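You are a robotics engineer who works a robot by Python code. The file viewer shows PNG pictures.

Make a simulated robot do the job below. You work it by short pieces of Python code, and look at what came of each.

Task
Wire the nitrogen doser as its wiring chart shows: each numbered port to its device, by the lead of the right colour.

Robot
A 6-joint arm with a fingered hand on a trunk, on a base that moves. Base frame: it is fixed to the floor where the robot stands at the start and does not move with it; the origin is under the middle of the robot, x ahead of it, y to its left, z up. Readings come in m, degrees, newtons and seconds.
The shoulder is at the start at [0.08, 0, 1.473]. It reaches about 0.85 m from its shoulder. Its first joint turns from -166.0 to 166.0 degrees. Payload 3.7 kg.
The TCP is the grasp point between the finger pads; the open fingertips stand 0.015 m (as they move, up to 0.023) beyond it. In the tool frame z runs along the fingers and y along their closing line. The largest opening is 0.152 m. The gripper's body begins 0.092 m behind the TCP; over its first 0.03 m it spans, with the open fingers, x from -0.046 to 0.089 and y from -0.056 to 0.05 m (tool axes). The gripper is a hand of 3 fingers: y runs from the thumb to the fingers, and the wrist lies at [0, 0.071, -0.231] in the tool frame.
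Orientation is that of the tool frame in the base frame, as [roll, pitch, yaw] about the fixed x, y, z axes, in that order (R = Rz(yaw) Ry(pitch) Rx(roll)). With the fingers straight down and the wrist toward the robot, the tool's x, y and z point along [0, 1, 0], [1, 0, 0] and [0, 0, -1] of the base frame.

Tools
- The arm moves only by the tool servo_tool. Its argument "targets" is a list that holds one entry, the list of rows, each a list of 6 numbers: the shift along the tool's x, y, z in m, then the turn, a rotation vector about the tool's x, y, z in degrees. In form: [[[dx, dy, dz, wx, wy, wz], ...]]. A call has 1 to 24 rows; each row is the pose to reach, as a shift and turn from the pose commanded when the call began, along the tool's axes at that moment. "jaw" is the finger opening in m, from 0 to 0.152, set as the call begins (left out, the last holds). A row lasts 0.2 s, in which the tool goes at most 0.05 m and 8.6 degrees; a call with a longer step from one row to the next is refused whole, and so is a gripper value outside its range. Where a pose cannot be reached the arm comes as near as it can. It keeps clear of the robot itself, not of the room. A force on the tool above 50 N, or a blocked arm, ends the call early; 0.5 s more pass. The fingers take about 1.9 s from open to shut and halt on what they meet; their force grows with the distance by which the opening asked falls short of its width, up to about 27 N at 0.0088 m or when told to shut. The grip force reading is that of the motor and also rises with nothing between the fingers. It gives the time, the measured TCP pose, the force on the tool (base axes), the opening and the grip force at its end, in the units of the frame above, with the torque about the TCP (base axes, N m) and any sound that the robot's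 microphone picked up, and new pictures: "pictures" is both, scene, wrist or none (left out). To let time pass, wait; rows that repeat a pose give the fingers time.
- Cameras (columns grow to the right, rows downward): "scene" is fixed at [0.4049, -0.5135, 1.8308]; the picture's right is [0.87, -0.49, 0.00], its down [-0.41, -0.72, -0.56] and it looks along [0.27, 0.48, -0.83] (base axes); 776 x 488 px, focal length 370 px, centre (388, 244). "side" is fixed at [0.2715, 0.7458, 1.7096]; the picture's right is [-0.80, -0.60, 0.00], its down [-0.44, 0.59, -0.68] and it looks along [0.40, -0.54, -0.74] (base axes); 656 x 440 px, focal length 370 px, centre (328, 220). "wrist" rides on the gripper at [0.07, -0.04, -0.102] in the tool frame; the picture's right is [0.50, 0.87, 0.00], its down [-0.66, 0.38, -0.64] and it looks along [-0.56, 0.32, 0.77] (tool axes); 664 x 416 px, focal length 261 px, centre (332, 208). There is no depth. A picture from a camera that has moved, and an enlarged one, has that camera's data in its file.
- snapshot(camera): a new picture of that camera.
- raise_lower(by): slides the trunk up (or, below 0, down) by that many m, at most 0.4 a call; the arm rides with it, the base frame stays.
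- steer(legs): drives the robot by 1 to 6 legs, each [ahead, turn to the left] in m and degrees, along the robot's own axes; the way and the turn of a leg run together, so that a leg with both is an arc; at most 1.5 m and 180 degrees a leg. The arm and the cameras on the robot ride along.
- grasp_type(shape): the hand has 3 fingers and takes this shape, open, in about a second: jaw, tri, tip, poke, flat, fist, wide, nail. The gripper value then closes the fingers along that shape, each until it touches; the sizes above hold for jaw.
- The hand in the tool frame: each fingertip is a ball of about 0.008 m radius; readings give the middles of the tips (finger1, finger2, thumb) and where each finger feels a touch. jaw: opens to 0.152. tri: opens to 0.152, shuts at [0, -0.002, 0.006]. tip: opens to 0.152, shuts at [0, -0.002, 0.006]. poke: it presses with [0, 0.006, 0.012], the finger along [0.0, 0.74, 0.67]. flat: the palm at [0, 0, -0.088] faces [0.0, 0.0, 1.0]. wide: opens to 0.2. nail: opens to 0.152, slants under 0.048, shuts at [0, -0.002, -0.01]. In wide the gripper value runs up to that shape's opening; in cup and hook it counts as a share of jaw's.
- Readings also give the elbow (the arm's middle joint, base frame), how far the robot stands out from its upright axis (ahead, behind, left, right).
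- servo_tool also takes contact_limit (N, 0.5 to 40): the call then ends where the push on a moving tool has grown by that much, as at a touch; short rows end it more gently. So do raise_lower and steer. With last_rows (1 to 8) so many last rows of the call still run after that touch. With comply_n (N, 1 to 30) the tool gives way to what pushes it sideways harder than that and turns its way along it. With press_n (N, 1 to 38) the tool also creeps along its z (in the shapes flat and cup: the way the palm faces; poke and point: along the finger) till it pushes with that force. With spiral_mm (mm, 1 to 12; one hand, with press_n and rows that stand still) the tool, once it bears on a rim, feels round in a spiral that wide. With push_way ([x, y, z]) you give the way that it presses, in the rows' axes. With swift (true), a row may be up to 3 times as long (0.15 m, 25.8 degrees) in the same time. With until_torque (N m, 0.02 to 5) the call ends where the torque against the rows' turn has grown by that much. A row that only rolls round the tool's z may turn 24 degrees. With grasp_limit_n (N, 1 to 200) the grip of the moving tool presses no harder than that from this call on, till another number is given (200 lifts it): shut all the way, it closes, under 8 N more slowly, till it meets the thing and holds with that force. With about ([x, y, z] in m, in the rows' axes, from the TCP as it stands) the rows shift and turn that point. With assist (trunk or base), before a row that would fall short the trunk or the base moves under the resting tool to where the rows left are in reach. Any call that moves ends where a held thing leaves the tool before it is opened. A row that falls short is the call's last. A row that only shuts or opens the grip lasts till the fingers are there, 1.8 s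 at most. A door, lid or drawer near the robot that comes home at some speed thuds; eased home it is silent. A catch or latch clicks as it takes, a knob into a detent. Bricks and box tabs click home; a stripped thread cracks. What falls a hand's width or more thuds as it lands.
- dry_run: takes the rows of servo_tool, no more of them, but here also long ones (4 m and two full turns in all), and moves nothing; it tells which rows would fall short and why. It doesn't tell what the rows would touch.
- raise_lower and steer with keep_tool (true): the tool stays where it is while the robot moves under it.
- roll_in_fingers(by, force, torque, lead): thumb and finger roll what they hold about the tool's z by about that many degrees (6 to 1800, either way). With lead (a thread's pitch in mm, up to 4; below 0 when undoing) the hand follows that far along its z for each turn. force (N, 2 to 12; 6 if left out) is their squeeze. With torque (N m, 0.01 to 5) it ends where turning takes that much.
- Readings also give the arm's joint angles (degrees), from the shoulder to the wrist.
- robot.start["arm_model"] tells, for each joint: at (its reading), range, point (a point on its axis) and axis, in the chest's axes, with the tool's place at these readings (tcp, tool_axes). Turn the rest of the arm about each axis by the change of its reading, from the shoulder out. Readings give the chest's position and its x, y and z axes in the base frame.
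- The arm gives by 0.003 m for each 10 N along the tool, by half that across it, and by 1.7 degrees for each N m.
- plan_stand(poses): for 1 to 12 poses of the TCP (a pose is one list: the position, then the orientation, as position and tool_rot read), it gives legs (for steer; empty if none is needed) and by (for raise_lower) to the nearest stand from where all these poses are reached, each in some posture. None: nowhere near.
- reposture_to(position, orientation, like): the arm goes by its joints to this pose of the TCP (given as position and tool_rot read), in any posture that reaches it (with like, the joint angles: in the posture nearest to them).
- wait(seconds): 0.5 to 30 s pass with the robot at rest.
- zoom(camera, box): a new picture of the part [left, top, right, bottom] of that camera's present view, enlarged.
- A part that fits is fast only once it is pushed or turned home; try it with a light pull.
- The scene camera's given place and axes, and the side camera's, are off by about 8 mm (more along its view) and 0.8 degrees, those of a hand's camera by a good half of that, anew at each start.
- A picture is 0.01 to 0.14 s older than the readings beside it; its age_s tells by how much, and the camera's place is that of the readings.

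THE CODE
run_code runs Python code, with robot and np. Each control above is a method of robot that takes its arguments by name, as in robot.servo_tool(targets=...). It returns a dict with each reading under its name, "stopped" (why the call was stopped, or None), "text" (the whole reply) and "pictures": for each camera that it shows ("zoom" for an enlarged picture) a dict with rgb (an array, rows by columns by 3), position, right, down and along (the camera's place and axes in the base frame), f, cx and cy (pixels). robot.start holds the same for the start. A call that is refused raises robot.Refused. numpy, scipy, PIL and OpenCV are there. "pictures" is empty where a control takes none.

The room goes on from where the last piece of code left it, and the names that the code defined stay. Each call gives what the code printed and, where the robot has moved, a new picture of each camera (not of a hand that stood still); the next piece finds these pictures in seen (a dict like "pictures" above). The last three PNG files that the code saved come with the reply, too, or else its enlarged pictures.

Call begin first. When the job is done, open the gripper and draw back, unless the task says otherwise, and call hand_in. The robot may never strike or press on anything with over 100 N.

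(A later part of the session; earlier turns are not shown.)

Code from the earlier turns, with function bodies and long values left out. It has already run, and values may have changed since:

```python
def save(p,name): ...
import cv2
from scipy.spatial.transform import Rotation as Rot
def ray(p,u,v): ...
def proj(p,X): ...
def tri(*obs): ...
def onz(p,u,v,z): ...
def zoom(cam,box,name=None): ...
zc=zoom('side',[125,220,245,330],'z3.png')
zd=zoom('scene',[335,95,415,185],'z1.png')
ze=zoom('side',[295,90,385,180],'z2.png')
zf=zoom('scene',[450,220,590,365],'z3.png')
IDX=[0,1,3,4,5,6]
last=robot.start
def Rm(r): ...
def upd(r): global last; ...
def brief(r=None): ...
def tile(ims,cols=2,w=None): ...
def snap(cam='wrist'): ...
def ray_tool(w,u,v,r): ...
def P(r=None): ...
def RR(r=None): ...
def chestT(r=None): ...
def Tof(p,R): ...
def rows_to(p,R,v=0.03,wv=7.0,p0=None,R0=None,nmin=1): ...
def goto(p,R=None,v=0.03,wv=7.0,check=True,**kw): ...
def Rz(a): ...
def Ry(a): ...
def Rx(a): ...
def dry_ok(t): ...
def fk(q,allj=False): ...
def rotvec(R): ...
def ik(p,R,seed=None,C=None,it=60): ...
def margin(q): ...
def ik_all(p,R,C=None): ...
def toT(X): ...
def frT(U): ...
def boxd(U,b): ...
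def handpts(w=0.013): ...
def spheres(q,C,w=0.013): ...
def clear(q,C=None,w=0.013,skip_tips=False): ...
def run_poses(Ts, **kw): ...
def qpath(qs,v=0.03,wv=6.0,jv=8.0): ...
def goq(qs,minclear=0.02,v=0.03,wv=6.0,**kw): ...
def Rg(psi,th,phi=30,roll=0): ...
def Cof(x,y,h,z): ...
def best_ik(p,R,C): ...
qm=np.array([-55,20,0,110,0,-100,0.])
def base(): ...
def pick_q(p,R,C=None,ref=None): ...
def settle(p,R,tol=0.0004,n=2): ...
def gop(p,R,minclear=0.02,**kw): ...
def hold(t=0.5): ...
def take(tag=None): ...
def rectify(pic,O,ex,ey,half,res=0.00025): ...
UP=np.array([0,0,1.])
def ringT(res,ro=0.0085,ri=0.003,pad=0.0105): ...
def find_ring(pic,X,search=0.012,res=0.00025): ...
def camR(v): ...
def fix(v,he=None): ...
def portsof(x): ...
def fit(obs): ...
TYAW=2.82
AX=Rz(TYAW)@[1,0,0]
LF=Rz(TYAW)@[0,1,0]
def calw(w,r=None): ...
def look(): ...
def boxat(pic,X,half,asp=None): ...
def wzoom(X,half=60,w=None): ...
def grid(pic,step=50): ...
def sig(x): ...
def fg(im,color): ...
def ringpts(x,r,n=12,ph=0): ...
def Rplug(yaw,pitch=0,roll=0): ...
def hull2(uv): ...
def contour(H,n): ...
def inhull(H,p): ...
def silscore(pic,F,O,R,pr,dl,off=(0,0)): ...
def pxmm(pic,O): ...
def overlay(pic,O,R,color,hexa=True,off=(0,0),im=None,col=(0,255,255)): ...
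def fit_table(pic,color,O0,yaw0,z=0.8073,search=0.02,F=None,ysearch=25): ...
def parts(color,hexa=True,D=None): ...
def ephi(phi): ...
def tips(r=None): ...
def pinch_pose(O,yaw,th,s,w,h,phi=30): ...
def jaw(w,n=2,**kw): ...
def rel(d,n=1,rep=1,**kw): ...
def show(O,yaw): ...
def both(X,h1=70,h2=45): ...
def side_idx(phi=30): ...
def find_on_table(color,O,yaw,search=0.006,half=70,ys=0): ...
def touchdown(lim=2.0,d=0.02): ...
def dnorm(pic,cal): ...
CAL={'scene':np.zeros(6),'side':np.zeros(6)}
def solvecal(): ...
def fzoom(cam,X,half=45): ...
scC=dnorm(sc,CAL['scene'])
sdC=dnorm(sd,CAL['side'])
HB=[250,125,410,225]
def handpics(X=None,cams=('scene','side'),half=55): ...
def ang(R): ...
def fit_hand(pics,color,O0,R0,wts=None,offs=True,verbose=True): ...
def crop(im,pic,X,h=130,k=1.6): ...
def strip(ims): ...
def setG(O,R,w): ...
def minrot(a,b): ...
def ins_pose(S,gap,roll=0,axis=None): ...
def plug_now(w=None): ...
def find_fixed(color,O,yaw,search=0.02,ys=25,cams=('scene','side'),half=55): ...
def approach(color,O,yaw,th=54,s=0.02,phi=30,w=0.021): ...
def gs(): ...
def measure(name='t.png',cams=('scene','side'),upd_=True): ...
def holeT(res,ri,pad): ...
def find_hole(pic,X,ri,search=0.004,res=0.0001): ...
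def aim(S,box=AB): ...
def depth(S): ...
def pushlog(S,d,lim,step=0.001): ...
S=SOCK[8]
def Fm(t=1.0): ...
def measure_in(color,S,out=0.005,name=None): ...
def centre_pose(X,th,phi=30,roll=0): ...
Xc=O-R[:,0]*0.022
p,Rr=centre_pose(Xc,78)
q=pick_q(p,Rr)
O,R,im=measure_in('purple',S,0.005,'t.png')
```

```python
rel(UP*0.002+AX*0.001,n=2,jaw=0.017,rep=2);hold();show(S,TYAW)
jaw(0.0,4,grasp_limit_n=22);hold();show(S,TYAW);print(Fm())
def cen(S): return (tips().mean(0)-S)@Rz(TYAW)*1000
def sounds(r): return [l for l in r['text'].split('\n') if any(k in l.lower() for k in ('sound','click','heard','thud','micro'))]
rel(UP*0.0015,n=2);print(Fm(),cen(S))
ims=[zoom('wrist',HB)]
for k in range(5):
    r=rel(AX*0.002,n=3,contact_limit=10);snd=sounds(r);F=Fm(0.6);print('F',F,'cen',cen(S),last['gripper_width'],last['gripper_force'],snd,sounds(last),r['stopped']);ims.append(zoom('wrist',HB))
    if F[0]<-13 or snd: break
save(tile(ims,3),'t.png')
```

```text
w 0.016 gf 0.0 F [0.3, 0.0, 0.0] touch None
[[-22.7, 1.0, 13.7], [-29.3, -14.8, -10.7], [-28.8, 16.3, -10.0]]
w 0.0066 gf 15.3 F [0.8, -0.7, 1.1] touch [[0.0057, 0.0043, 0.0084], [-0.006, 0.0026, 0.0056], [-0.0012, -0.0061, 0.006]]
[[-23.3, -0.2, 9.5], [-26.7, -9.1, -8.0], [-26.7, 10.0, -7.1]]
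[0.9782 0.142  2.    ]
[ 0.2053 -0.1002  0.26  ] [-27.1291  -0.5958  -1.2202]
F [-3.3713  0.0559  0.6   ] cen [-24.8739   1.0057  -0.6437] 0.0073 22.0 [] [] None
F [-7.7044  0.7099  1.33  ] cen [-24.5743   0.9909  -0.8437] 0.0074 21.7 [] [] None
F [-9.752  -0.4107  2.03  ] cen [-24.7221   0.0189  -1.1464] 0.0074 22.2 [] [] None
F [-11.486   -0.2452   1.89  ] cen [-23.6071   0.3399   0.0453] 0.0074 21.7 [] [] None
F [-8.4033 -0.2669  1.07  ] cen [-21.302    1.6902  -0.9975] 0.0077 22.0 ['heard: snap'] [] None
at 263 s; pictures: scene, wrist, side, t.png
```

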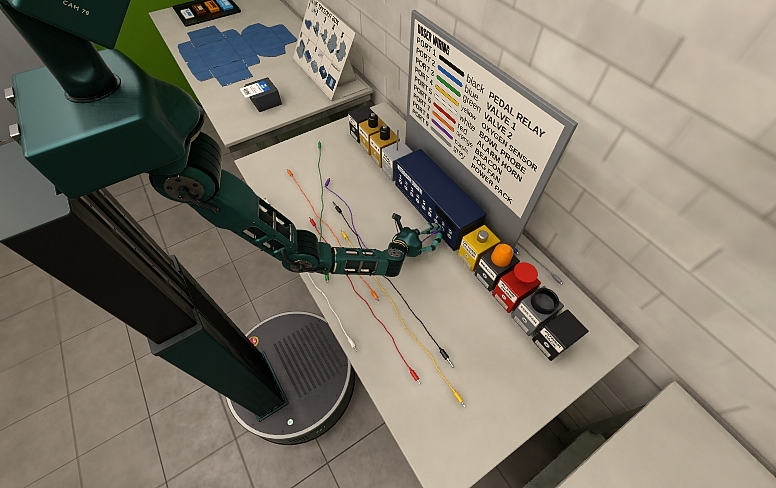

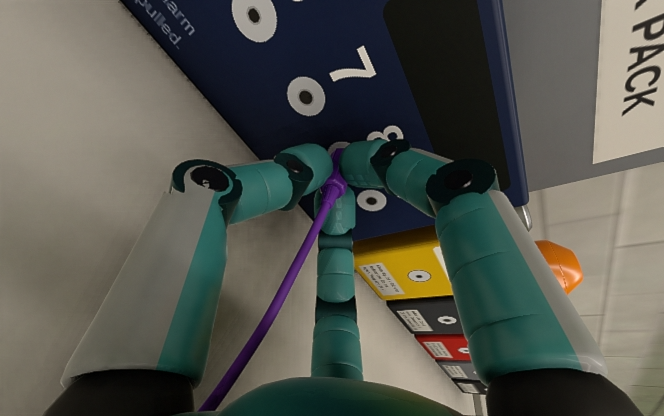

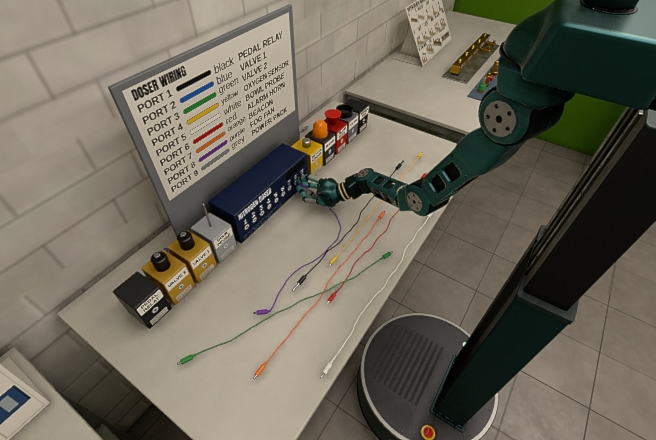

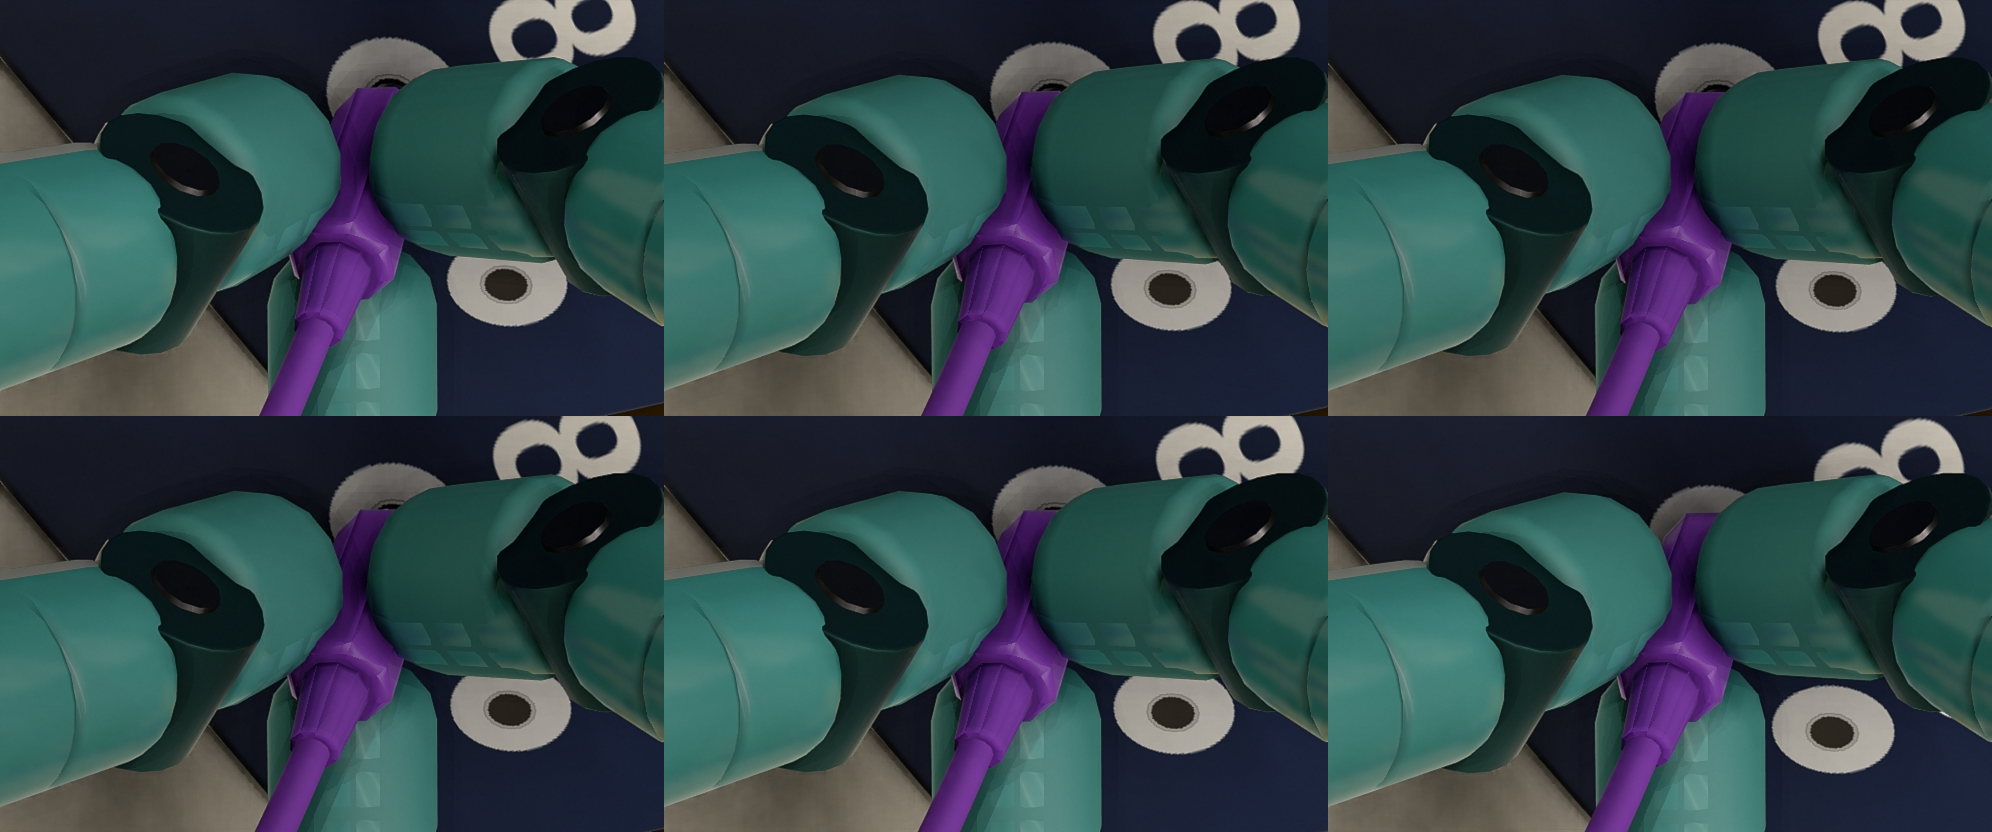

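```python
r=rel(AX*0.002,n=3);print(sounds(r),Fm(0.6),cen(S))
for k in range(8):
    r=rel(-AX*0.0015,n=2);F=Fm(0.6);print('F',F,'cen',cen(S),sounds(r))
    if F[0]>1.5: break
rel(AX*0.001,n=2);jaw(0.022,4,grasp_limit_n=200);hold()
O,R,im=measure_in('purple',S,0.0,'t.png')
```

```text
[] [-10.9085  -1.1247   2.26  ] [-20.9219   0.3539   0.329 ]
F [-10.9717  -0.7812   1.67  ] cen [-20.7594   0.4107   0.7058] []
F [-8.6602 -0.6047  1.4   ] cen [-20.8594   0.4057   0.8105] []
F [-2.8379 -0.7012  0.85  ] cen [-21.1595   0.4277   1.003 ] []
F [-2.6345  0.3801  0.53  ] cen [-21.1902   0.171    0.8479] []
F [ 1.6136 -0.7803  2.52  ] cen [-21.4347   1.3792   0.6361] []
fit [ 0.7  0.6 -0.7 13.8 -1.4 -0.6 -0.4  0.4  0.8 -0.2] score 1.683 yaw,pitch [2.  1.3]
front rel socket [ 0.7  0.6 -0.7]
at 277 s; pictures: scene, wrist, side, t.png
```

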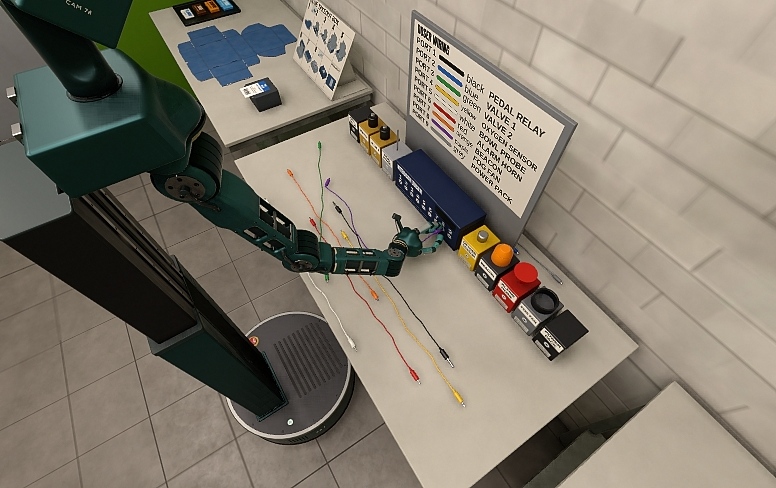

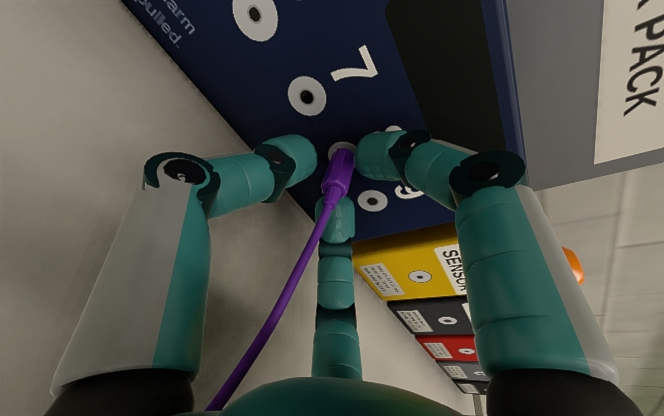

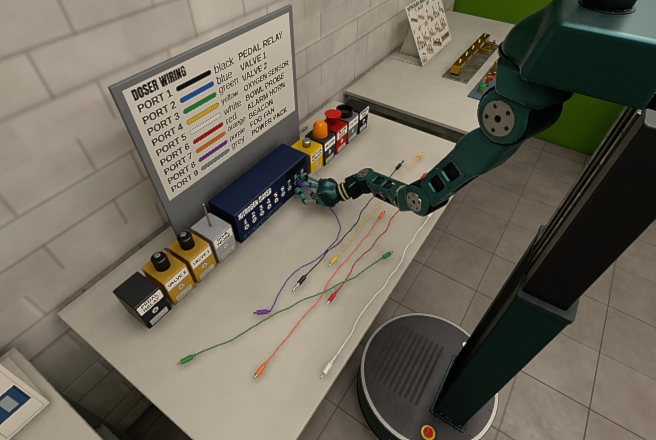

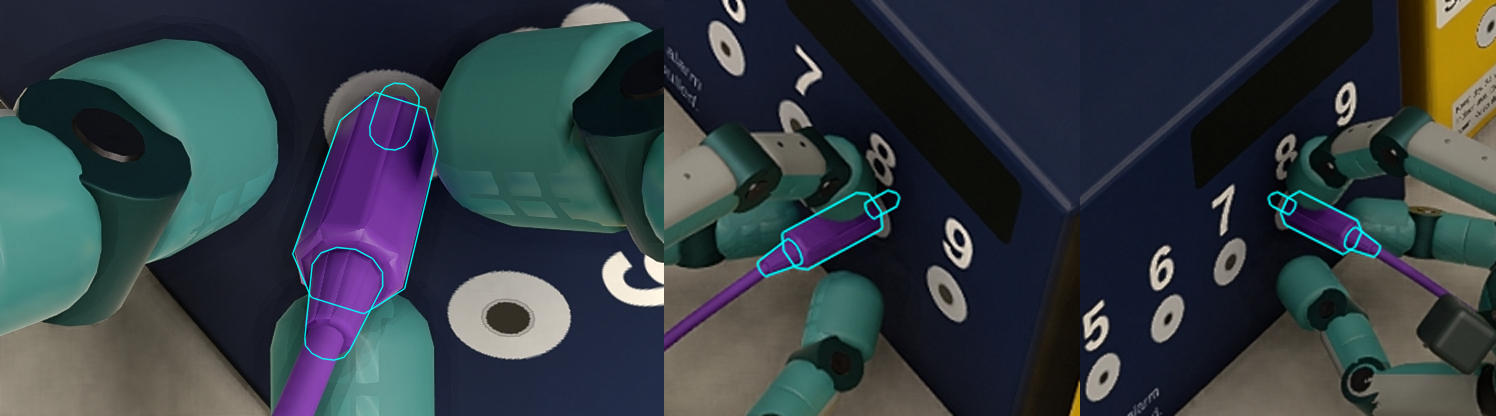

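```python
def withdraw(S,phi=30,roll=0):
    r=rel(-AX*0.02,n=5,rep=0,contact_limit=6)
    if r['stopped']: print('withdraw stop',r['stopped'],r['contact_force']);return
    p,R=centre_pose(S-AX*0.065+UP*0.035,62,phi,roll);goto(p,R,v=0.008,wv=3)
    p,R=centre_pose(S-AX*0.10+UP*0.10,54,phi,0);goto(p,R,v=0.015,wv=4)
withdraw(S);brief()
a=fzoom('scene',frT([0.19,-0.37,0.006]),45);b=fzoom('side',frT([0.16,0.35,0.006]),40);c=fzoom('side',frT([0.19,-0.42,0.006]),40)
save(tile([grid(a),grid(b),grid(c)]),'t.png')
```

```text
t 281.2 p [0.8333 0.0259 0.9555] rot [145.5, -44.2, 47.3] F [-0.1, 0.1, 0.4] M [-0.04, 0.0, -0.04] w 0.0221 gf 0.0 q [24.8, 9.9, 0.0, 105.0, 43.5, -98.8, 32.4] stop None
at 281 s; pictures: scene, wrist, side, t.png
```

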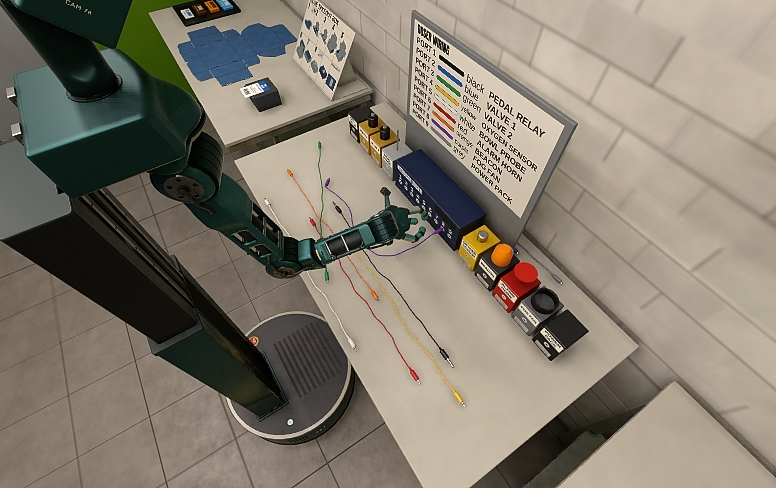

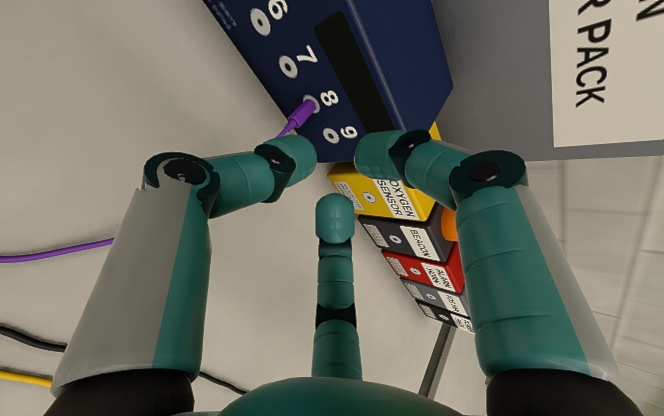

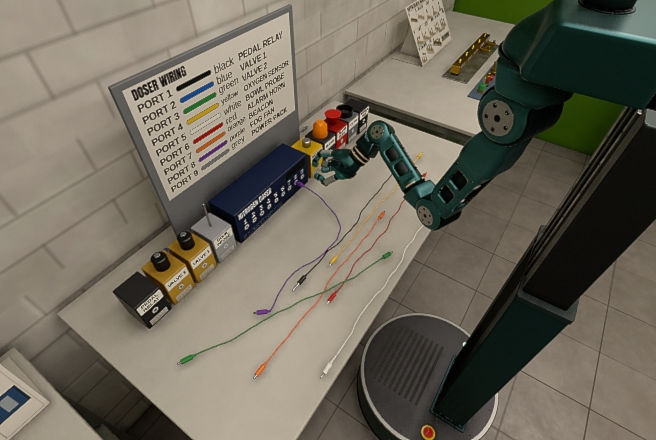

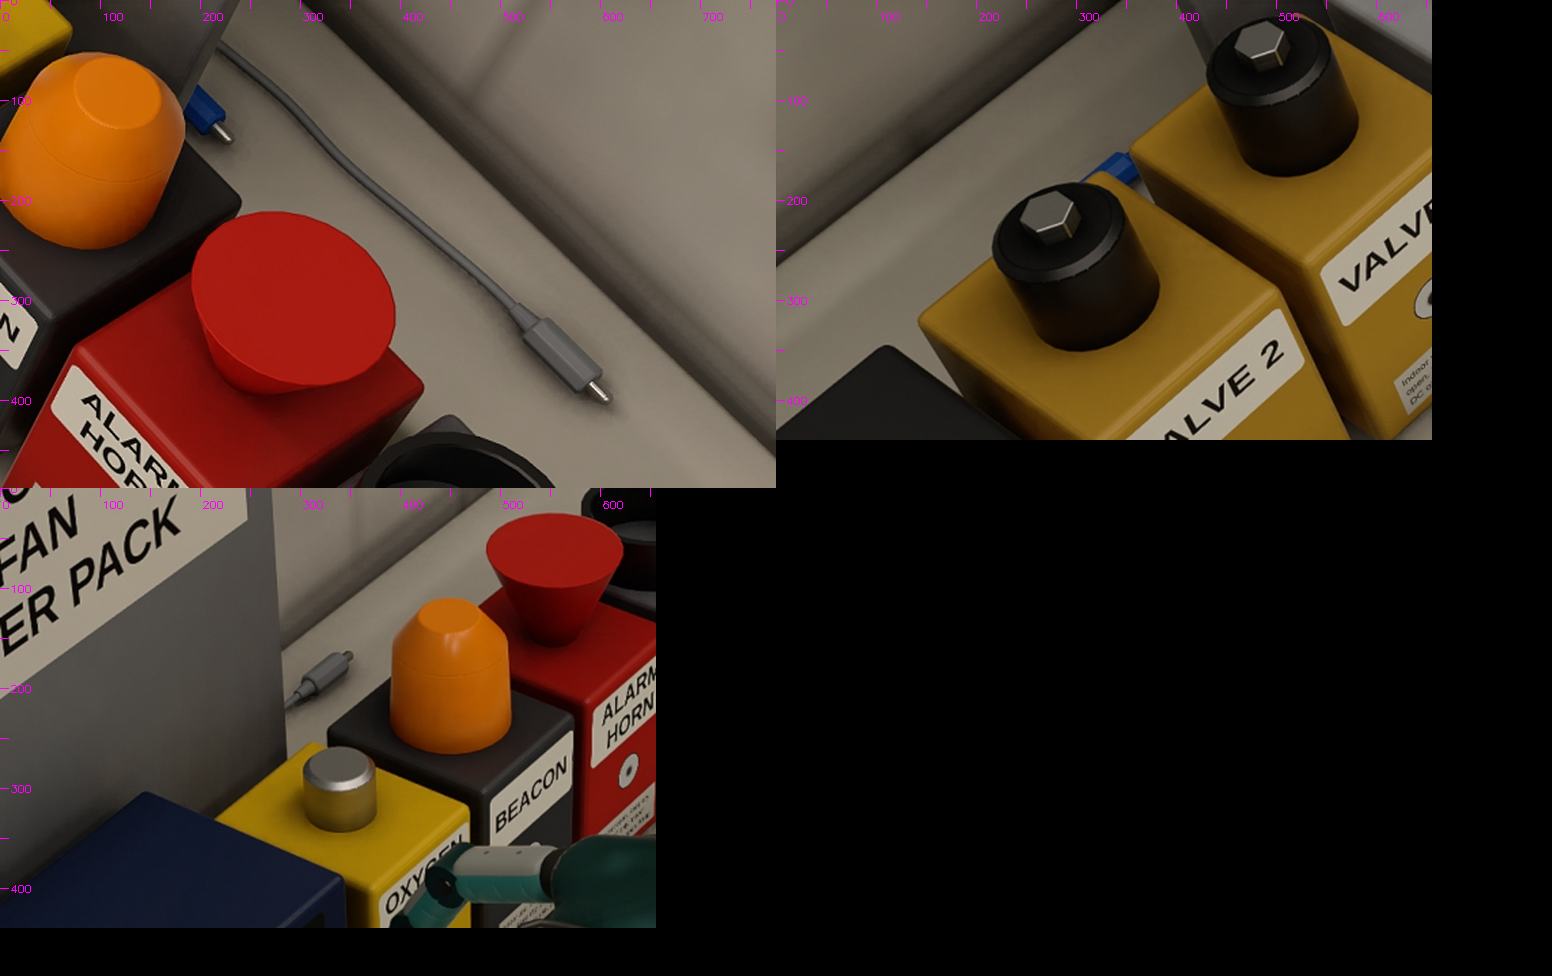

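```python
T_=lambda X: np.round(toT(X)*1000,1)
print('grey front',T_(onz(a,591,384,0.806)),'rear',T_(onz(a,532,328,0.806)), T_(tri((a,608,400),(c,351,167))[0]))
print('blue R front',T_(onz(a,215,124,0.806)),'blue L',T_(onz(b,345,166,0.806)))
for uv in [(330,12),(776,452)]: print('table back edge',T_(onz(a,*uv,0.80)))
for uv in [(0,265),(345,0)]: print('table back edge',T_(onz(b,*uv,0.80)))
for n,u1,u2 in [('beacon top',(117,92),(449,129)),('horn top',(293,298),(555,62)),('beacon back right',(242,203),None),('horn front left top',(76,348),(590,217))]:
    if u2: print(n,T_(tri((a,*u1),(c,*u2))[0]),tri((a,*u1),(c,*u2))[1])
zdC,zcC,zeC,zfC=dnorm(zd,CAL['scene']),dnorm(zc,CAL['side']),dnorm(ze,CAL['side']),dnorm(zf,CAL['scene'])
for n,o1,o2 in [('relay top FL',(zdC,244,96),(zcC,133,345)),('relay top BL',(zdC,346,57),(zcC,39,286)),('valve2 bolt',(zdC,376,103),(zcC,216,141)),('valve1 bolt',(zdC,440,171),(zcC,319,58)),('power FR',(zfC,531,436),(zeC,470,71)),('power BR',(zfC,619,373),(zeC,383,43)),('fan ring',(zfC,473,264),(zeC,350,87)),('oxy top',(zfC,263,49),(zeC,164,244)),
  ('chart TL',(scC,412,11),(sdC,110,87)),('chart TR',(scC,574,125),(sdC,292,6))]:
    X,e=tri(o1,o2);print(n,T_(X),e)
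print('table corners',T_(onz(scC,638,346,.8)),T_(onz(scC,234,160,.8)),T_(onz(sdC,58,315,.8)),T_(onz(sdC,480,150,.8)))
a2=fzoom('scene',frT([0.13,-0.3,0.3]),130);b2=fzoom('side',frT([0.13,0.3,0.25]),110)
save(tile([grid(a2),grid(b2)]),'t.png')
```

```text
grey front [ 209.1 -453.1    6. ] rear [ 208.6 -425.     6. ] [ 207.9 -461.4    7.6]
blue R front [ 173.3 -295.7    6. ] blue L [175.6 328.4   6. ]
table back edge [ 253.2 -279.4    0. ]
table back edge [ 248.8 -507.8    0. ]
table back edge [249.3 429.    0. ]
table back edge [248.4 270.4   0. ]
beacon top [  44.7 -320.2  164. ] [0.0001, 0.0001]
horn top [  44.  -405.7  154.7] [0.0003, 0.0003]
horn front left top [   0.3 -369.1  108. ] [0.0005, 0.0005]
relay top FL [  0.8 520.7 112.5] [0.0006, 0.0006]
relay top BL [ 90.5 526.5 106.6] [0.0006, 0.0006]
valve2 bolt [ 45.7 406.1 158.3] [0.0008, 0.0008]
valve1 bolt [ 45.5 322.  157.2] [0.0002, 0.0002]
power FR [  -5.6 -608.4  109.7] [0.0036, 0.0036]
power BR [  85.9 -611.1  108.2] [0.0006, 0.0006]
fan ring [  41.7 -487.8  139.1] [0.0015, 0.0015]
oxy top [  43.1 -235.3  134.5] [0.0013, 0.0013]
chart TL [128.  298.8 539.6] [0.0015, 0.0015]
chart TR [ 125.4 -298.6  537.3] [0.0002, 0.0002]
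table corners [ 243.2 -715.5    0. ] [-467.6  643.3    0. ] [241.8 638.6   0. ] [-463.2 -730.5    0. ]
at 281 s; pictures: t.png
```

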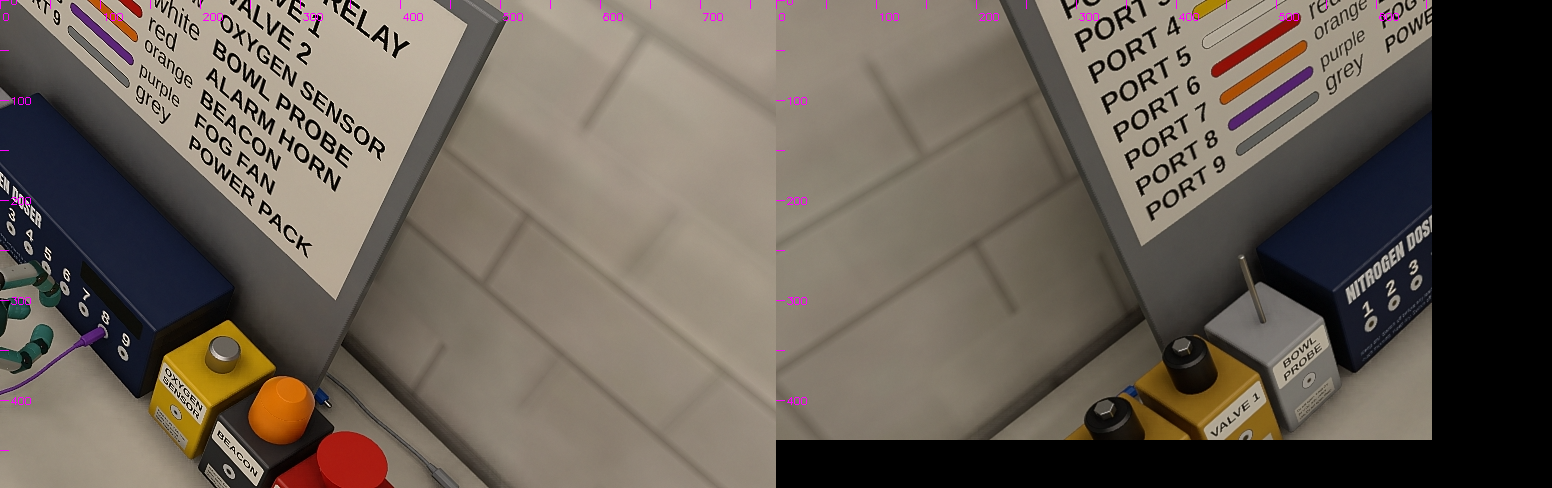

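```python
p1=fzoom('scene',frT([0.28,-0.75,0.2]),140);p2=fzoom('side',frT([0.28,-0.75,0.2]),70)
def hp_(im):
    g=im.astype(np.float32).mean(2);return cv2.GaussianBlur(g,(0,0),2)-cv2.GaussianBlur(g,(0,0),8)
best=[]
for u in np.arange(0.24,0.36,0.005):
    c0=frT([u,-0.75,0.2]);i1=rectify(p1,c0,-LF,-UP,(0.14,0.14),0.002);i2=rectify(p2,c0,-LF,-UP,(0.14,0.14),0.002)
    g1,g2=hp_(i1),hp_(i2);best.append((round(float((g1*g2).sum()/np.sqrt((g1**2).sum()*(g2**2).sum())),3),round(u,3)))
print(best);u=max(best)[1];c0=frT([u,-0.75,0.2])
save(strip([rectify(p1,c0,-LF,-UP,(0.3,0.25),0.001),rectify(p2,c0,-LF,-UP,(0.3,0.25),0.001)]),'t.png')
```

```text
[(0.195, np.float64(0.24)), (0.217, np.float64(0.245)), (0.207, np.float64(0.25)), (0.214, np.float64(0.255)), (0.258, np.float64(0.26)), (0.249, np.float64(0.265)), (0.173, np.float64(0.27)), (0.116, np.float64(0.275)), (0.081, np.float64(0.28)), (0.041, np.float64(0.285)), (-0.003, np.float64(0.29)), (-0.032, np.float64(0.295)), (-0.048, np.float64(0.3)), (-0.06, np.float64(0.305)), (-0.065, np.float64(0.31)), (-0.066, np.float64(0.315)), (-0.079, np.float64(0.32)), (-0.094, np.float64(0.325)), (-0.107, np.float64(0.33)), (-0.112, np.float64(0.335)), (-0.119, np.float64(0.34)), (-0.106, np.float64(0.345)), (-0.083, np.float64(0.35)), (-0.067, np.float64(0.355))]
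at 281 s; pictures: t.png
```

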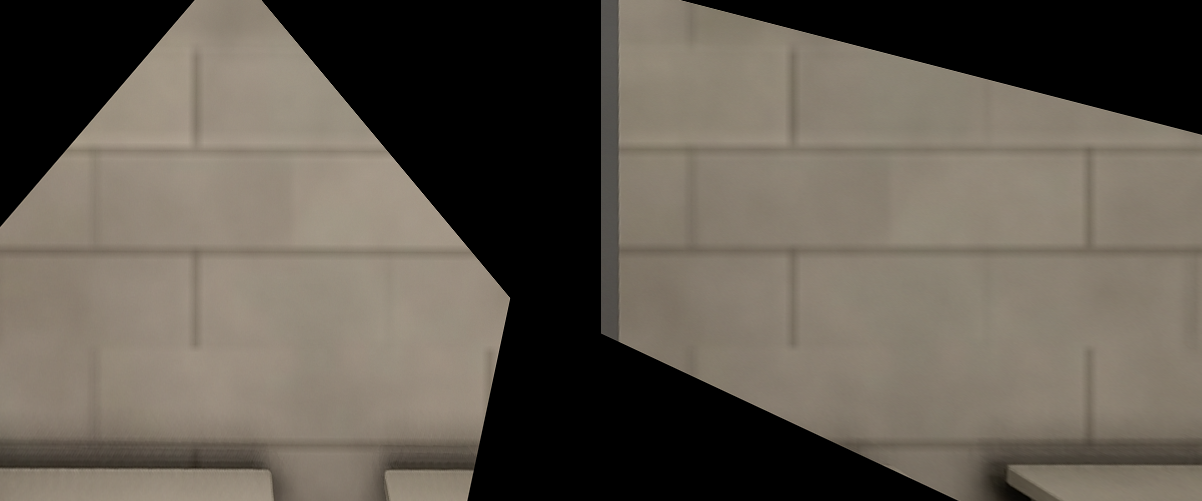

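```python
DV=dict(relay=.4906,valve2=.4054,valve1=.3202,probe=.2351,oxygen=-.2351,beacon=-.3202,horn=-.4054,fan=-.4906,power=-.5757)
BOX={'table':([-0.468,-0.725,-0.04],[0.247,0.643,0.0]),'doser':([0,-0.182,0],[0.115,0.182,0.132]),'devL':([0,0.195,0],[0.091,0.53,0.111]),'devR':([0,-0.615,0],[0.091,-0.195,0.111]),'chart':([0.12,-0.302,0],[0.137,0.302,0.545]),'wall':([0.262,-2,-1],[0.5,2,2]),'tableR':([-0.47,-1.8,-0.04],[0.25,-0.83,0.0]),'tableL':([-0.47,0.70,-0.04],[0.25,1.8,0.0])}
for n,(r_,h_) in dict(valve2=(.021,.16),valve1=(.021,.16),probe=(.004,.185),oxygen=(.014,.137),beacon=(.026,.166),horn=(.03,.157),fan=(.036,.141)).items():
    BOX[n+'top']=([0.045-r_,DV[n]-r_,0.1],[0.045+r_,DV[n]+r_,h_])
BLO=np.array([b[0] for b in BOX.values()]);BHI=np.array([b[1] for b in BOX.values()]);BN=list(BOX)
def clear_s(S,r,skip=None,notable=None):
    U=toT(S)[:,None,:];d=np.maximum(BLO-U,U-BHI);d=np.linalg.norm(np.maximum(d,0),axis=-1)+np.minimum(d.max(-1),0)-r[:,None]
    if skip is not None: d[skip]=9
    if notable is not None: d[notable,0]=9
    i,j=np.unravel_index(d.argmin(),d.shape);return (round(float(d[i,j]),4),BN[j],int(i))
FING=[0,1,2,3,6,7,8,9,12,13,14,15]
def clear(q,C=None,w=0.013,skip_tips=False,notable=None):
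    C=chestT() if C is None else C
    S,r=spheres(q,C,w);return clear_s(S,r,[0,1,6,7,12,13] if skip_tips else None,notable)
def hand_clear(p,R,w=0.021):
    hp,hr=handpts(w);hp=np.vstack([hp,[0,0.071,-0.231]]);hr=np.r_[hr,0.05]
    return clear_s(hp@R.T+p,hr,notable=FING)
Og=frT([0.209,-0.453,0.006]);yg=TYAW-90
out=[]
for phi in (30,150,270):
  for th in range(10,56,5):
    for dl in range(-60,61,5):
      for base_psi in (90,-90):
        psi=TYAW+base_psi+dl;M=Og-0.014*(Rz(yg)@[1,0,0])
        p,R=pinch_pose(M,psi,th,0,0.021,0.010,phi);wr=toT(p+R@[0,0.071,-0.231])
        if wr[0]>0.118: continue
        c=hand_clear(p,R)
        if c[0]>0.004: out.append((abs(dl),-c[0],phi,th,base_psi,dl,c,np.round(wr,3)))
out.sort(key=lambda t:t[:2])
for o in out[:25]: print(o[2:])
```

```text
(150, 50, 90, -15, (0.0055, 'wall', 14), array([ 0.11 , -0.571,  0.197]))
(150, 45, 90, -15, (0.0053, 'wall', 14), array([ 0.114, -0.554,  0.209]))
(150, 45, 90, -20, (0.0098, 'wall', 14), array([ 0.105, -0.546,  0.209]))
(150, 40, 90, -20, (0.0094, 'wall', 14), array([ 0.111, -0.529,  0.22 ]))
(150, 35, 90, -20, (0.0089, 'wall', 14), array([ 0.117, -0.511,  0.23 ]))
(150, 50, 90, -20, (0.0072, 'table', 19), array([ 0.099, -0.562,  0.197]))
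(150, 45, 90, -25, (0.0146, 'wall', 14), array([ 0.096, -0.536,  0.209]))
(150, 40, 90, -25, (0.0141, 'wall', 14), array([ 0.103, -0.52 ,  0.22 ]))
(150, 35, 90, -25, (0.0134, 'wall', 14), array([ 0.111, -0.503,  0.23 ]))
(150, 50, 90, -25, (0.0072, 'table', 19), array([ 0.089, -0.551,  0.197]))
(150, 40, 90, -30, (0.019, 'wall', 14), array([ 0.097, -0.51 ,  0.22 ]))
(150, 35, 90, -30, (0.0182, 'wall', 14), array([ 0.106, -0.494,  0.23 ]))
(150, 30, 90, -30, (0.0173, 'wall', 14), array([ 0.116, -0.477,  0.238]))
(150, 45, 90, -30, (0.0136, 'fantop', 20), array([ 0.088, -0.526,  0.209]))
(150, 50, 90, -30, (0.0068, 'fantop', 20), array([ 0.079, -0.541,  0.197]))
(150, 35, 90, -35, (0.0232, 'wall', 14), array([ 0.102, -0.485,  0.23 ]))
(150, 30, 90, -35, (0.0201, 'wall', 8), array([ 0.113, -0.469,  0.238]))
(150, 40, 90, -35, (0.0169, 'fantop', 20), array([ 0.091, -0.5  ,  0.22 ]))
(150, 45, 90, -35, (0.0066, 'fantop', 20), array([ 0.081, -0.515,  0.209]))
(150, 35, 90, -40, (0.0176, 'devR', 19), array([ 0.098, -0.476,  0.23 ]))
(150, 30, 90, -40, (0.0175, 'wall', 8), array([ 0.111, -0.461,  0.238]))
(150, 40, 90, -40, (0.0117, 'fantop', 20), array([ 0.086, -0.49 ,  0.22 ]))
(150, 30, 90, -45, (0.0128, 'devR', 19), array([ 0.109, -0.452,  0.238]))
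(150, 35, 90, -45, (0.0094, 'devR', 19), array([ 0.095, -0.466,  0.23 ]))
(150, 40, 90, -45, (0.0067, 'devR', 19), array([ 0.082, -0.479,  0.22 ]))
at 281 s; pictures: none, as the robot has not moved
```

```python
def CT(u,v,h,z):
    X=frT([u,v,0]);return Cof(X[0],X[1],TYAW+h,z)
def buv():
    b=base();U=toT([b[0],b[1],0]);return np.array([U[0],U[1],b[2]-TYAW])
print('base',buv(),'bin',T_(onz(sdC,600,196,0)),T_(onz(sdC,590,172,0)),T_(onz(sdC,625,200,0)))
M=Og-0.014*(Rz(yg)@[1,0,0]);res=[]
for th,dl in [(45,-22),(42,-25),(40,-27),(45,-25),(38,-30)]:
  p,R=pinch_pose(M,TYAW+90+dl,th,0,0.021,0.010,150)
  for v in (-0.45,-0.5,-0.55,-0.6):
    for z in (1.05,1.10,1.14,1.18):
        C=CT(-0.562,v,0,z)
        for q in ik_all(p,R,C):
            res.append((clear(q,C,0.021,notable=FING),round(margin(q),1),th,dl,v,z,np.round(q[IDX])))
res.sort(key=lambda t:-min(t[0][0],t[1]/600))
for r_ in res[:12]: print(r_)
```

```text
base [-0.6656 -0.0282  0.38  ] bin [-1154.4 -1885.9  -800. ] [-1058.8 -2122.3  -800. ] [-1298.7 -1937.7  -800. ]
((0.0187, 'wall', 14), 33.0, 38, -30, -0.45, 1.14, array([   5.,   64.,   35.,   -2.,  -62., -113.]))
((0.0187, 'wall', 14), 19.3, 38, -30, -0.45, 1.18, array([   5.,   66.,   21.,   -3.,  -50., -113.]))
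((0.0187, 'wall', 14), 35.4, 38, -30, -0.5, 1.14, array([   0.,   63.,   37.,   -5.,  -64., -108.]))
((0.0187, 'wall', 14), 24.4, 38, -30, -0.5, 1.18, array([   0.,   64.,   26.,   -6.,  -54., -107.]))
((0.0187, 'wall', 14), 33.7, 38, -30, -0.55, 1.14, array([  -5.,   63.,   36.,   -9.,  -63., -102.]))
((0.0187, 'wall', 14), 21.0, 38, -30, -0.55, 1.18, array([  -5.,   65.,   23.,  -10.,  -52., -100.]))
((0.0187, 'wall', 14), 34.2, 38, -30, -0.6, 1.1, array([ -9.,  67.,  36., -11., -68., -98.]))
((0.0187, 'wall', 14), 26.6, 38, -30, -0.6, 1.14, array([ -9.,  66.,  29., -12., -60., -96.]))
((0.0161, 'wall', 14), 34.3, 40, -27, -0.5, 1.14, array([   2.,   63.,   36.,   -1.,  -61., -112.]))
((0.0161, 'wall', 14), 21.7, 40, -27, -0.5, 1.18, array([   2.,   64.,   24.,   -1.,  -51., -112.]))
((0.0161, 'wall', 14), 33.5, 40, -27, -0.55, 1.14, array([  -3.,   63.,   36.,   -4.,  -61., -107.]))
((0.0161, 'wall', 14), 20.0, 40, -27, -0.55, 1.18, array([  -3.,   65.,   22.,   -5.,  -50., -105.]))
at 281 s; pictures: none, as the robot has not moved
```

```python
def wrap(a): return (a+180)%360-180
def base_ok(u,v,h):
    # column corners against the table's edge, base disc against the shelf
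    cs=np.array([[-0.04,0.125],[-0.04,-0.125],[-0.28,0.125],[-0.28,-0.125]])
    cu=u+cs[:,0]*np.cos(np.radians(h))-cs[:,1]*np.sin(np.radians(h))
    return cu.max()<-0.478 and u<-0.555
def legs_to(u,v,h,cur=None):
    u0,v0,h0=buv() if cur is None else cur;d=np.hypot(u-u0,v-v0);legs=[]
    if d>0.004:
        a=np.degrees(np.arctan2(v-v0,u-u0));opts=[(abs(wrap(x-h0))+abs(wrap(h-x)),x,s) for x,s in ((a,1),(wrap(a+180),-1)) if abs(x)<=100]
        _,x,s=min(opts)
        for t in np.linspace(0,1,10): assert base_ok(u0,v0,h0+t*(x-h0)) and base_ok(u,v,x+t*(h-x)),'base too near the table'
        if abs(x-h0)>0.3: legs.append([0,float(x-h0)])
        legs.append([float(s*d),0]);h0=x
    if abs(h-h0)>0.5: legs.append([0,float(h-h0)])
    return legs
def drive(u,v,h,**kw):
    legs=legs_to(u,v,h)
    if legs:
        r=upd(robot.steer(legs=legs,**kw))
        if r['stopped']: print('STEER STOP',r['stopped'])
    print('base',np.round(buv(),3))
def trunk(z,**kw):
    while abs(z-last['chest position'][2])>0.006:
        r=upd(robot.raise_lower(by=float(np.clip(z-last['chest position'][2],-0.4,0.4)),**kw))
        if r['stopped']: print('TRUNK STOP',r['stopped']);break
        if abs(z-last['chest position'][2])<0.012: break
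qpark=np.array([25,-12,0,135,35,-100,50.])
print((chestT()@fk(qpark))[:3,3],clear(qpark))
goq([qpark],minclear=0.05);brief();print(last['stands out'])
drive(-0.665,-0.48,0);print(last['stands out'])
```

```text
[0.6976 0.0235 0.9634] (0.1454, 'table', 12)
t 282.8 p [0.6983 0.0241 0.9633] rot [147.2, -38.8, 29.4] F [-0.1, -0.3, 0.5] M [0.01, 0.04, 0.01] w 0.0221 gf 0.0 q [24.6, -11.9, 0.0, 135.0, 34.7, -99.9, 50.2] stop None
[0.456, 0.268, 0.304, 0.304]
base [-0.68  -0.477 -3.52 ]
[0.455, 0.268, 0.304, 0.304]
at 293 s; pictures: scene, wrist, side
```

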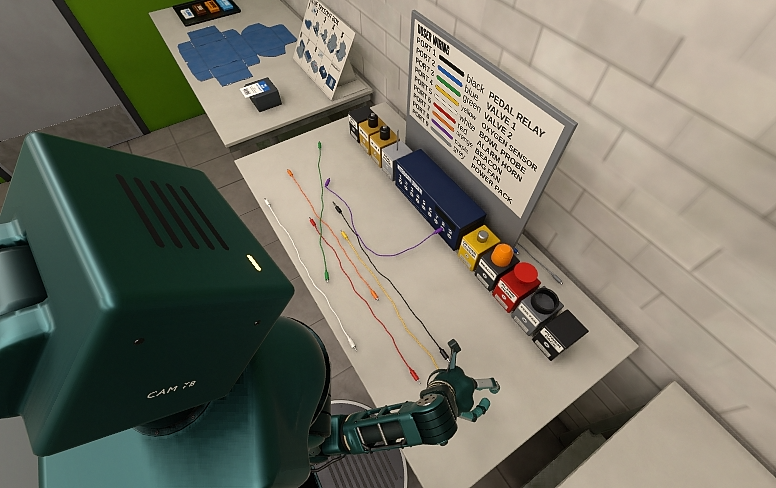

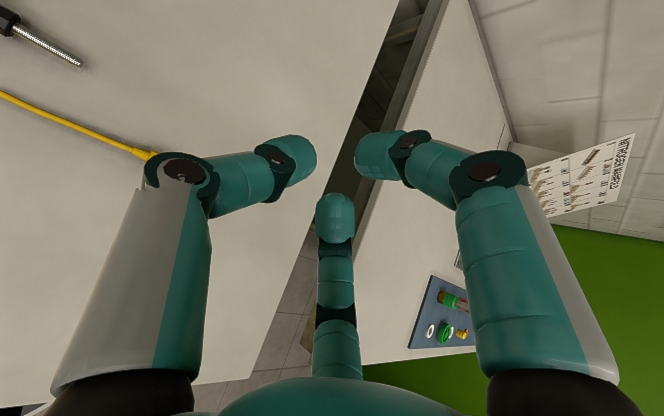

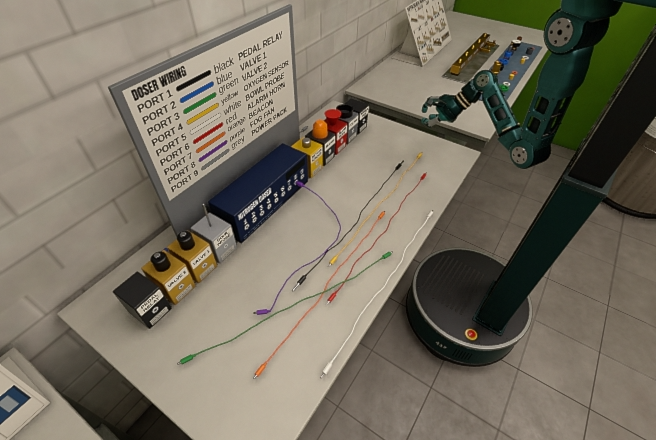

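```python
r=upd(robot.steer(legs=[[0,3.5],[0.10,0]]));print(r['stopped'],buv())
d=-0.565-buv()[0];r=upd(robot.steer(legs=[[float(d),0]]));print(r['stopped'],buv(),sounds(r))
pg,Rgz=pinch_pose(M,TYAW+90-25,42,0,0.021,0.010,150)
C=chestT();Cz=C.copy();Cz[2,3]=1.14
qs=ik_all(pg,Rgz,Cz);print(qs,[clear(q,Cz,0.021,notable=FING) for q in qs])
qg=qs[0]
qm=np.array([10,25,0,110,0,-95,-60.])
print([clear(q,w=0.022)[:2] for q in qpath([qm,qg])][::3])
```

```text
None [-0.5787 -0.4769  0.08  ]
None [-0.5674 -0.475  -0.42  ] []
[] []
Traceback (most recent call last):
  File "code55", line 6, in <module>
    qg=qs[0]
       ~~^^^
IndexError: list index out of range
at 296 s; pictures: scene, wrist, side
```

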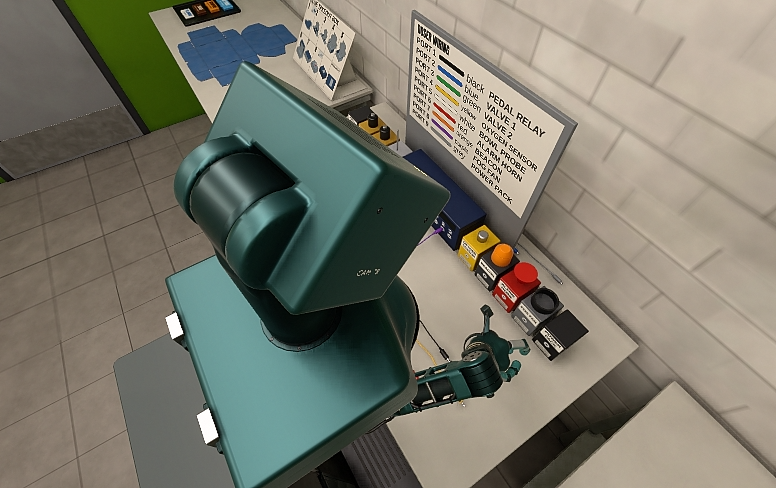

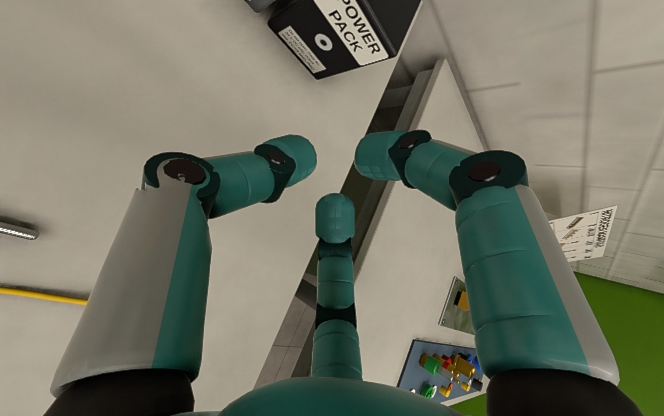

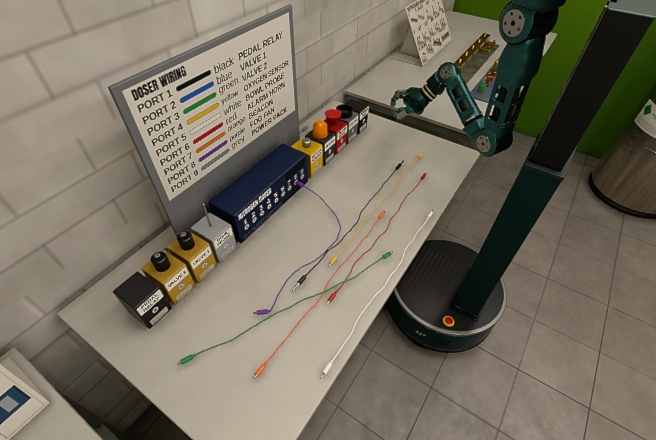

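```python
print(toT(pg),toT(pg+Rgz@[0,0.071,-0.231]),toT(C[:3,3]+C[:3,:3]@[0.08,0,0]),C)
for z_ in (1.10,1.12,1.14):
    Cz=C.copy();Cz[2,3]=z_;q,e=ik(pg,Rgz,[2,63,0,36,-1,-61,-112],Cz,it=100);print(z_,q,e,clear(q,Cz,0.021,notable=FING))
```

```text
[ 0.2102 -0.4364  0.0206] [ 0.1003 -0.5266  0.2161] [-0.4914 -0.4761  0.5706] [[ 0.999  -0.0449 -0.0025  0.3861]
 [ 0.0449  0.999  -0.0001 -0.3648]
 [ 0.0025  0.      1.      1.3704]
 [ 0.      0.      0.      1.    ]]
1.1 [   4.5988   68.4672    0.       30.65      4.2141  -61.2796 -117.6185] 0.001114469416660942 (0.0144, 'wall', 14)
1.12 [   4.6153   68.7426    0.       25.6979    4.5262  -56.607  -118.2608] 0.0011194263817599333 (0.0143, 'wall', 14)
1.14 [   4.5655   71.6886    0.       14.6223    4.8394  -48.3706 -118.9806] 0.0011140387515373652 (0.0143, 'wall', 14)
at 296 s; pictures: none, as the robot has not moved
```

```python
def rotvec(R):
    c=(np.trace(R)-1)/2;v=np.array([R[2,1]-R[1,2],R[0,2]-R[2,0],R[1,0]-R[0,1]])/2;s=np.linalg.norm(v)
    if s<1e-6: return v if c>0 else Rot.from_matrix(R).as_rotvec()
    return v/s*np.arctan2(s,c)
def chestT(r=None):
    r=r or last;T=np.eye(4);T[:3,:3]=Rot.from_matrix(np.array(r['chest axes']).T).as_matrix();T[:3,3]=r['chest position'];return T
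pg,Rgz=pinch_pose(M,TYAW+90-26,42,0,0.021,0.010,150)
C=chestT();Cz=C.copy();Cz[2,3]=1.11
qg,e=ik(pg,Rgz,[2,63,0,36,-1,-61,-112],Cz);print(qg,e,clear(qg,Cz,0.021,notable=FING))
qm=np.array([10,25,0,110,0,-95,-60.]);qh=qg+[0,-6,0,14,0,-8,0]
print([clear(q,w=0.022)[:2] for q in qpath([qm,qh])][::3])
goq([qm,qh],minclear=0.02);brief()
print([clear(qh,Tof(C[:3,3]-[0,0,dz],C[:3,:3]),0.022)[:2] for dz in (0,0.05,0.1,0.15)])
trunk(1.24);hold();brief();print(toT(P()))
```

```text
[   4.435    67.2287    0.       31.2149    3.4591  -60.3948 -116.4513] 2.0793882696695902e-07 (0.0153, 'wall', 14)
[(0.1277, 'devR'), (0.0971, 'fantop'), (0.0764, 'fantop'), (0.0718, 'fantop'), (0.0697, 'fantop'), (0.0826, 'fantop'), (0.1031, 'fantop'), (0.1131, 'fantop'), (0.098, 'wall'), (0.0662, 'wall'), (0.0385, 'wall')]
t 303.6 p [ 1.1495 -0.2844  1.0828] rot [155.8, 35.1, -150.3] F [-0.1, 0.1, 0.3] M [-0.01, 0.02, 0.02] w 0.0221 gf 0.1 q [4.3, 61.1, 0.0, 45.3, 3.5, -68.6, -116.6] stop None
[(0.0307, 'wall'), (0.0307, 'wall'), (0.0307, 'wall'), (0.0307, 'wall')]
t 306.2 p [ 1.1508 -0.285   0.9509] rot [155.7, 35.2, -150.4] F [-0.7, -0.8, 0.7] M [-0.02, 0.0, 0.01] w 0.0221 gf 0.1 q [4.3, 61.2, 0.0, 45.3, 3.5, -68.4, -116.5] stop None
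[ 0.1963 -0.4337  0.1509]
at 306 s; pictures: scene, wrist, side
```

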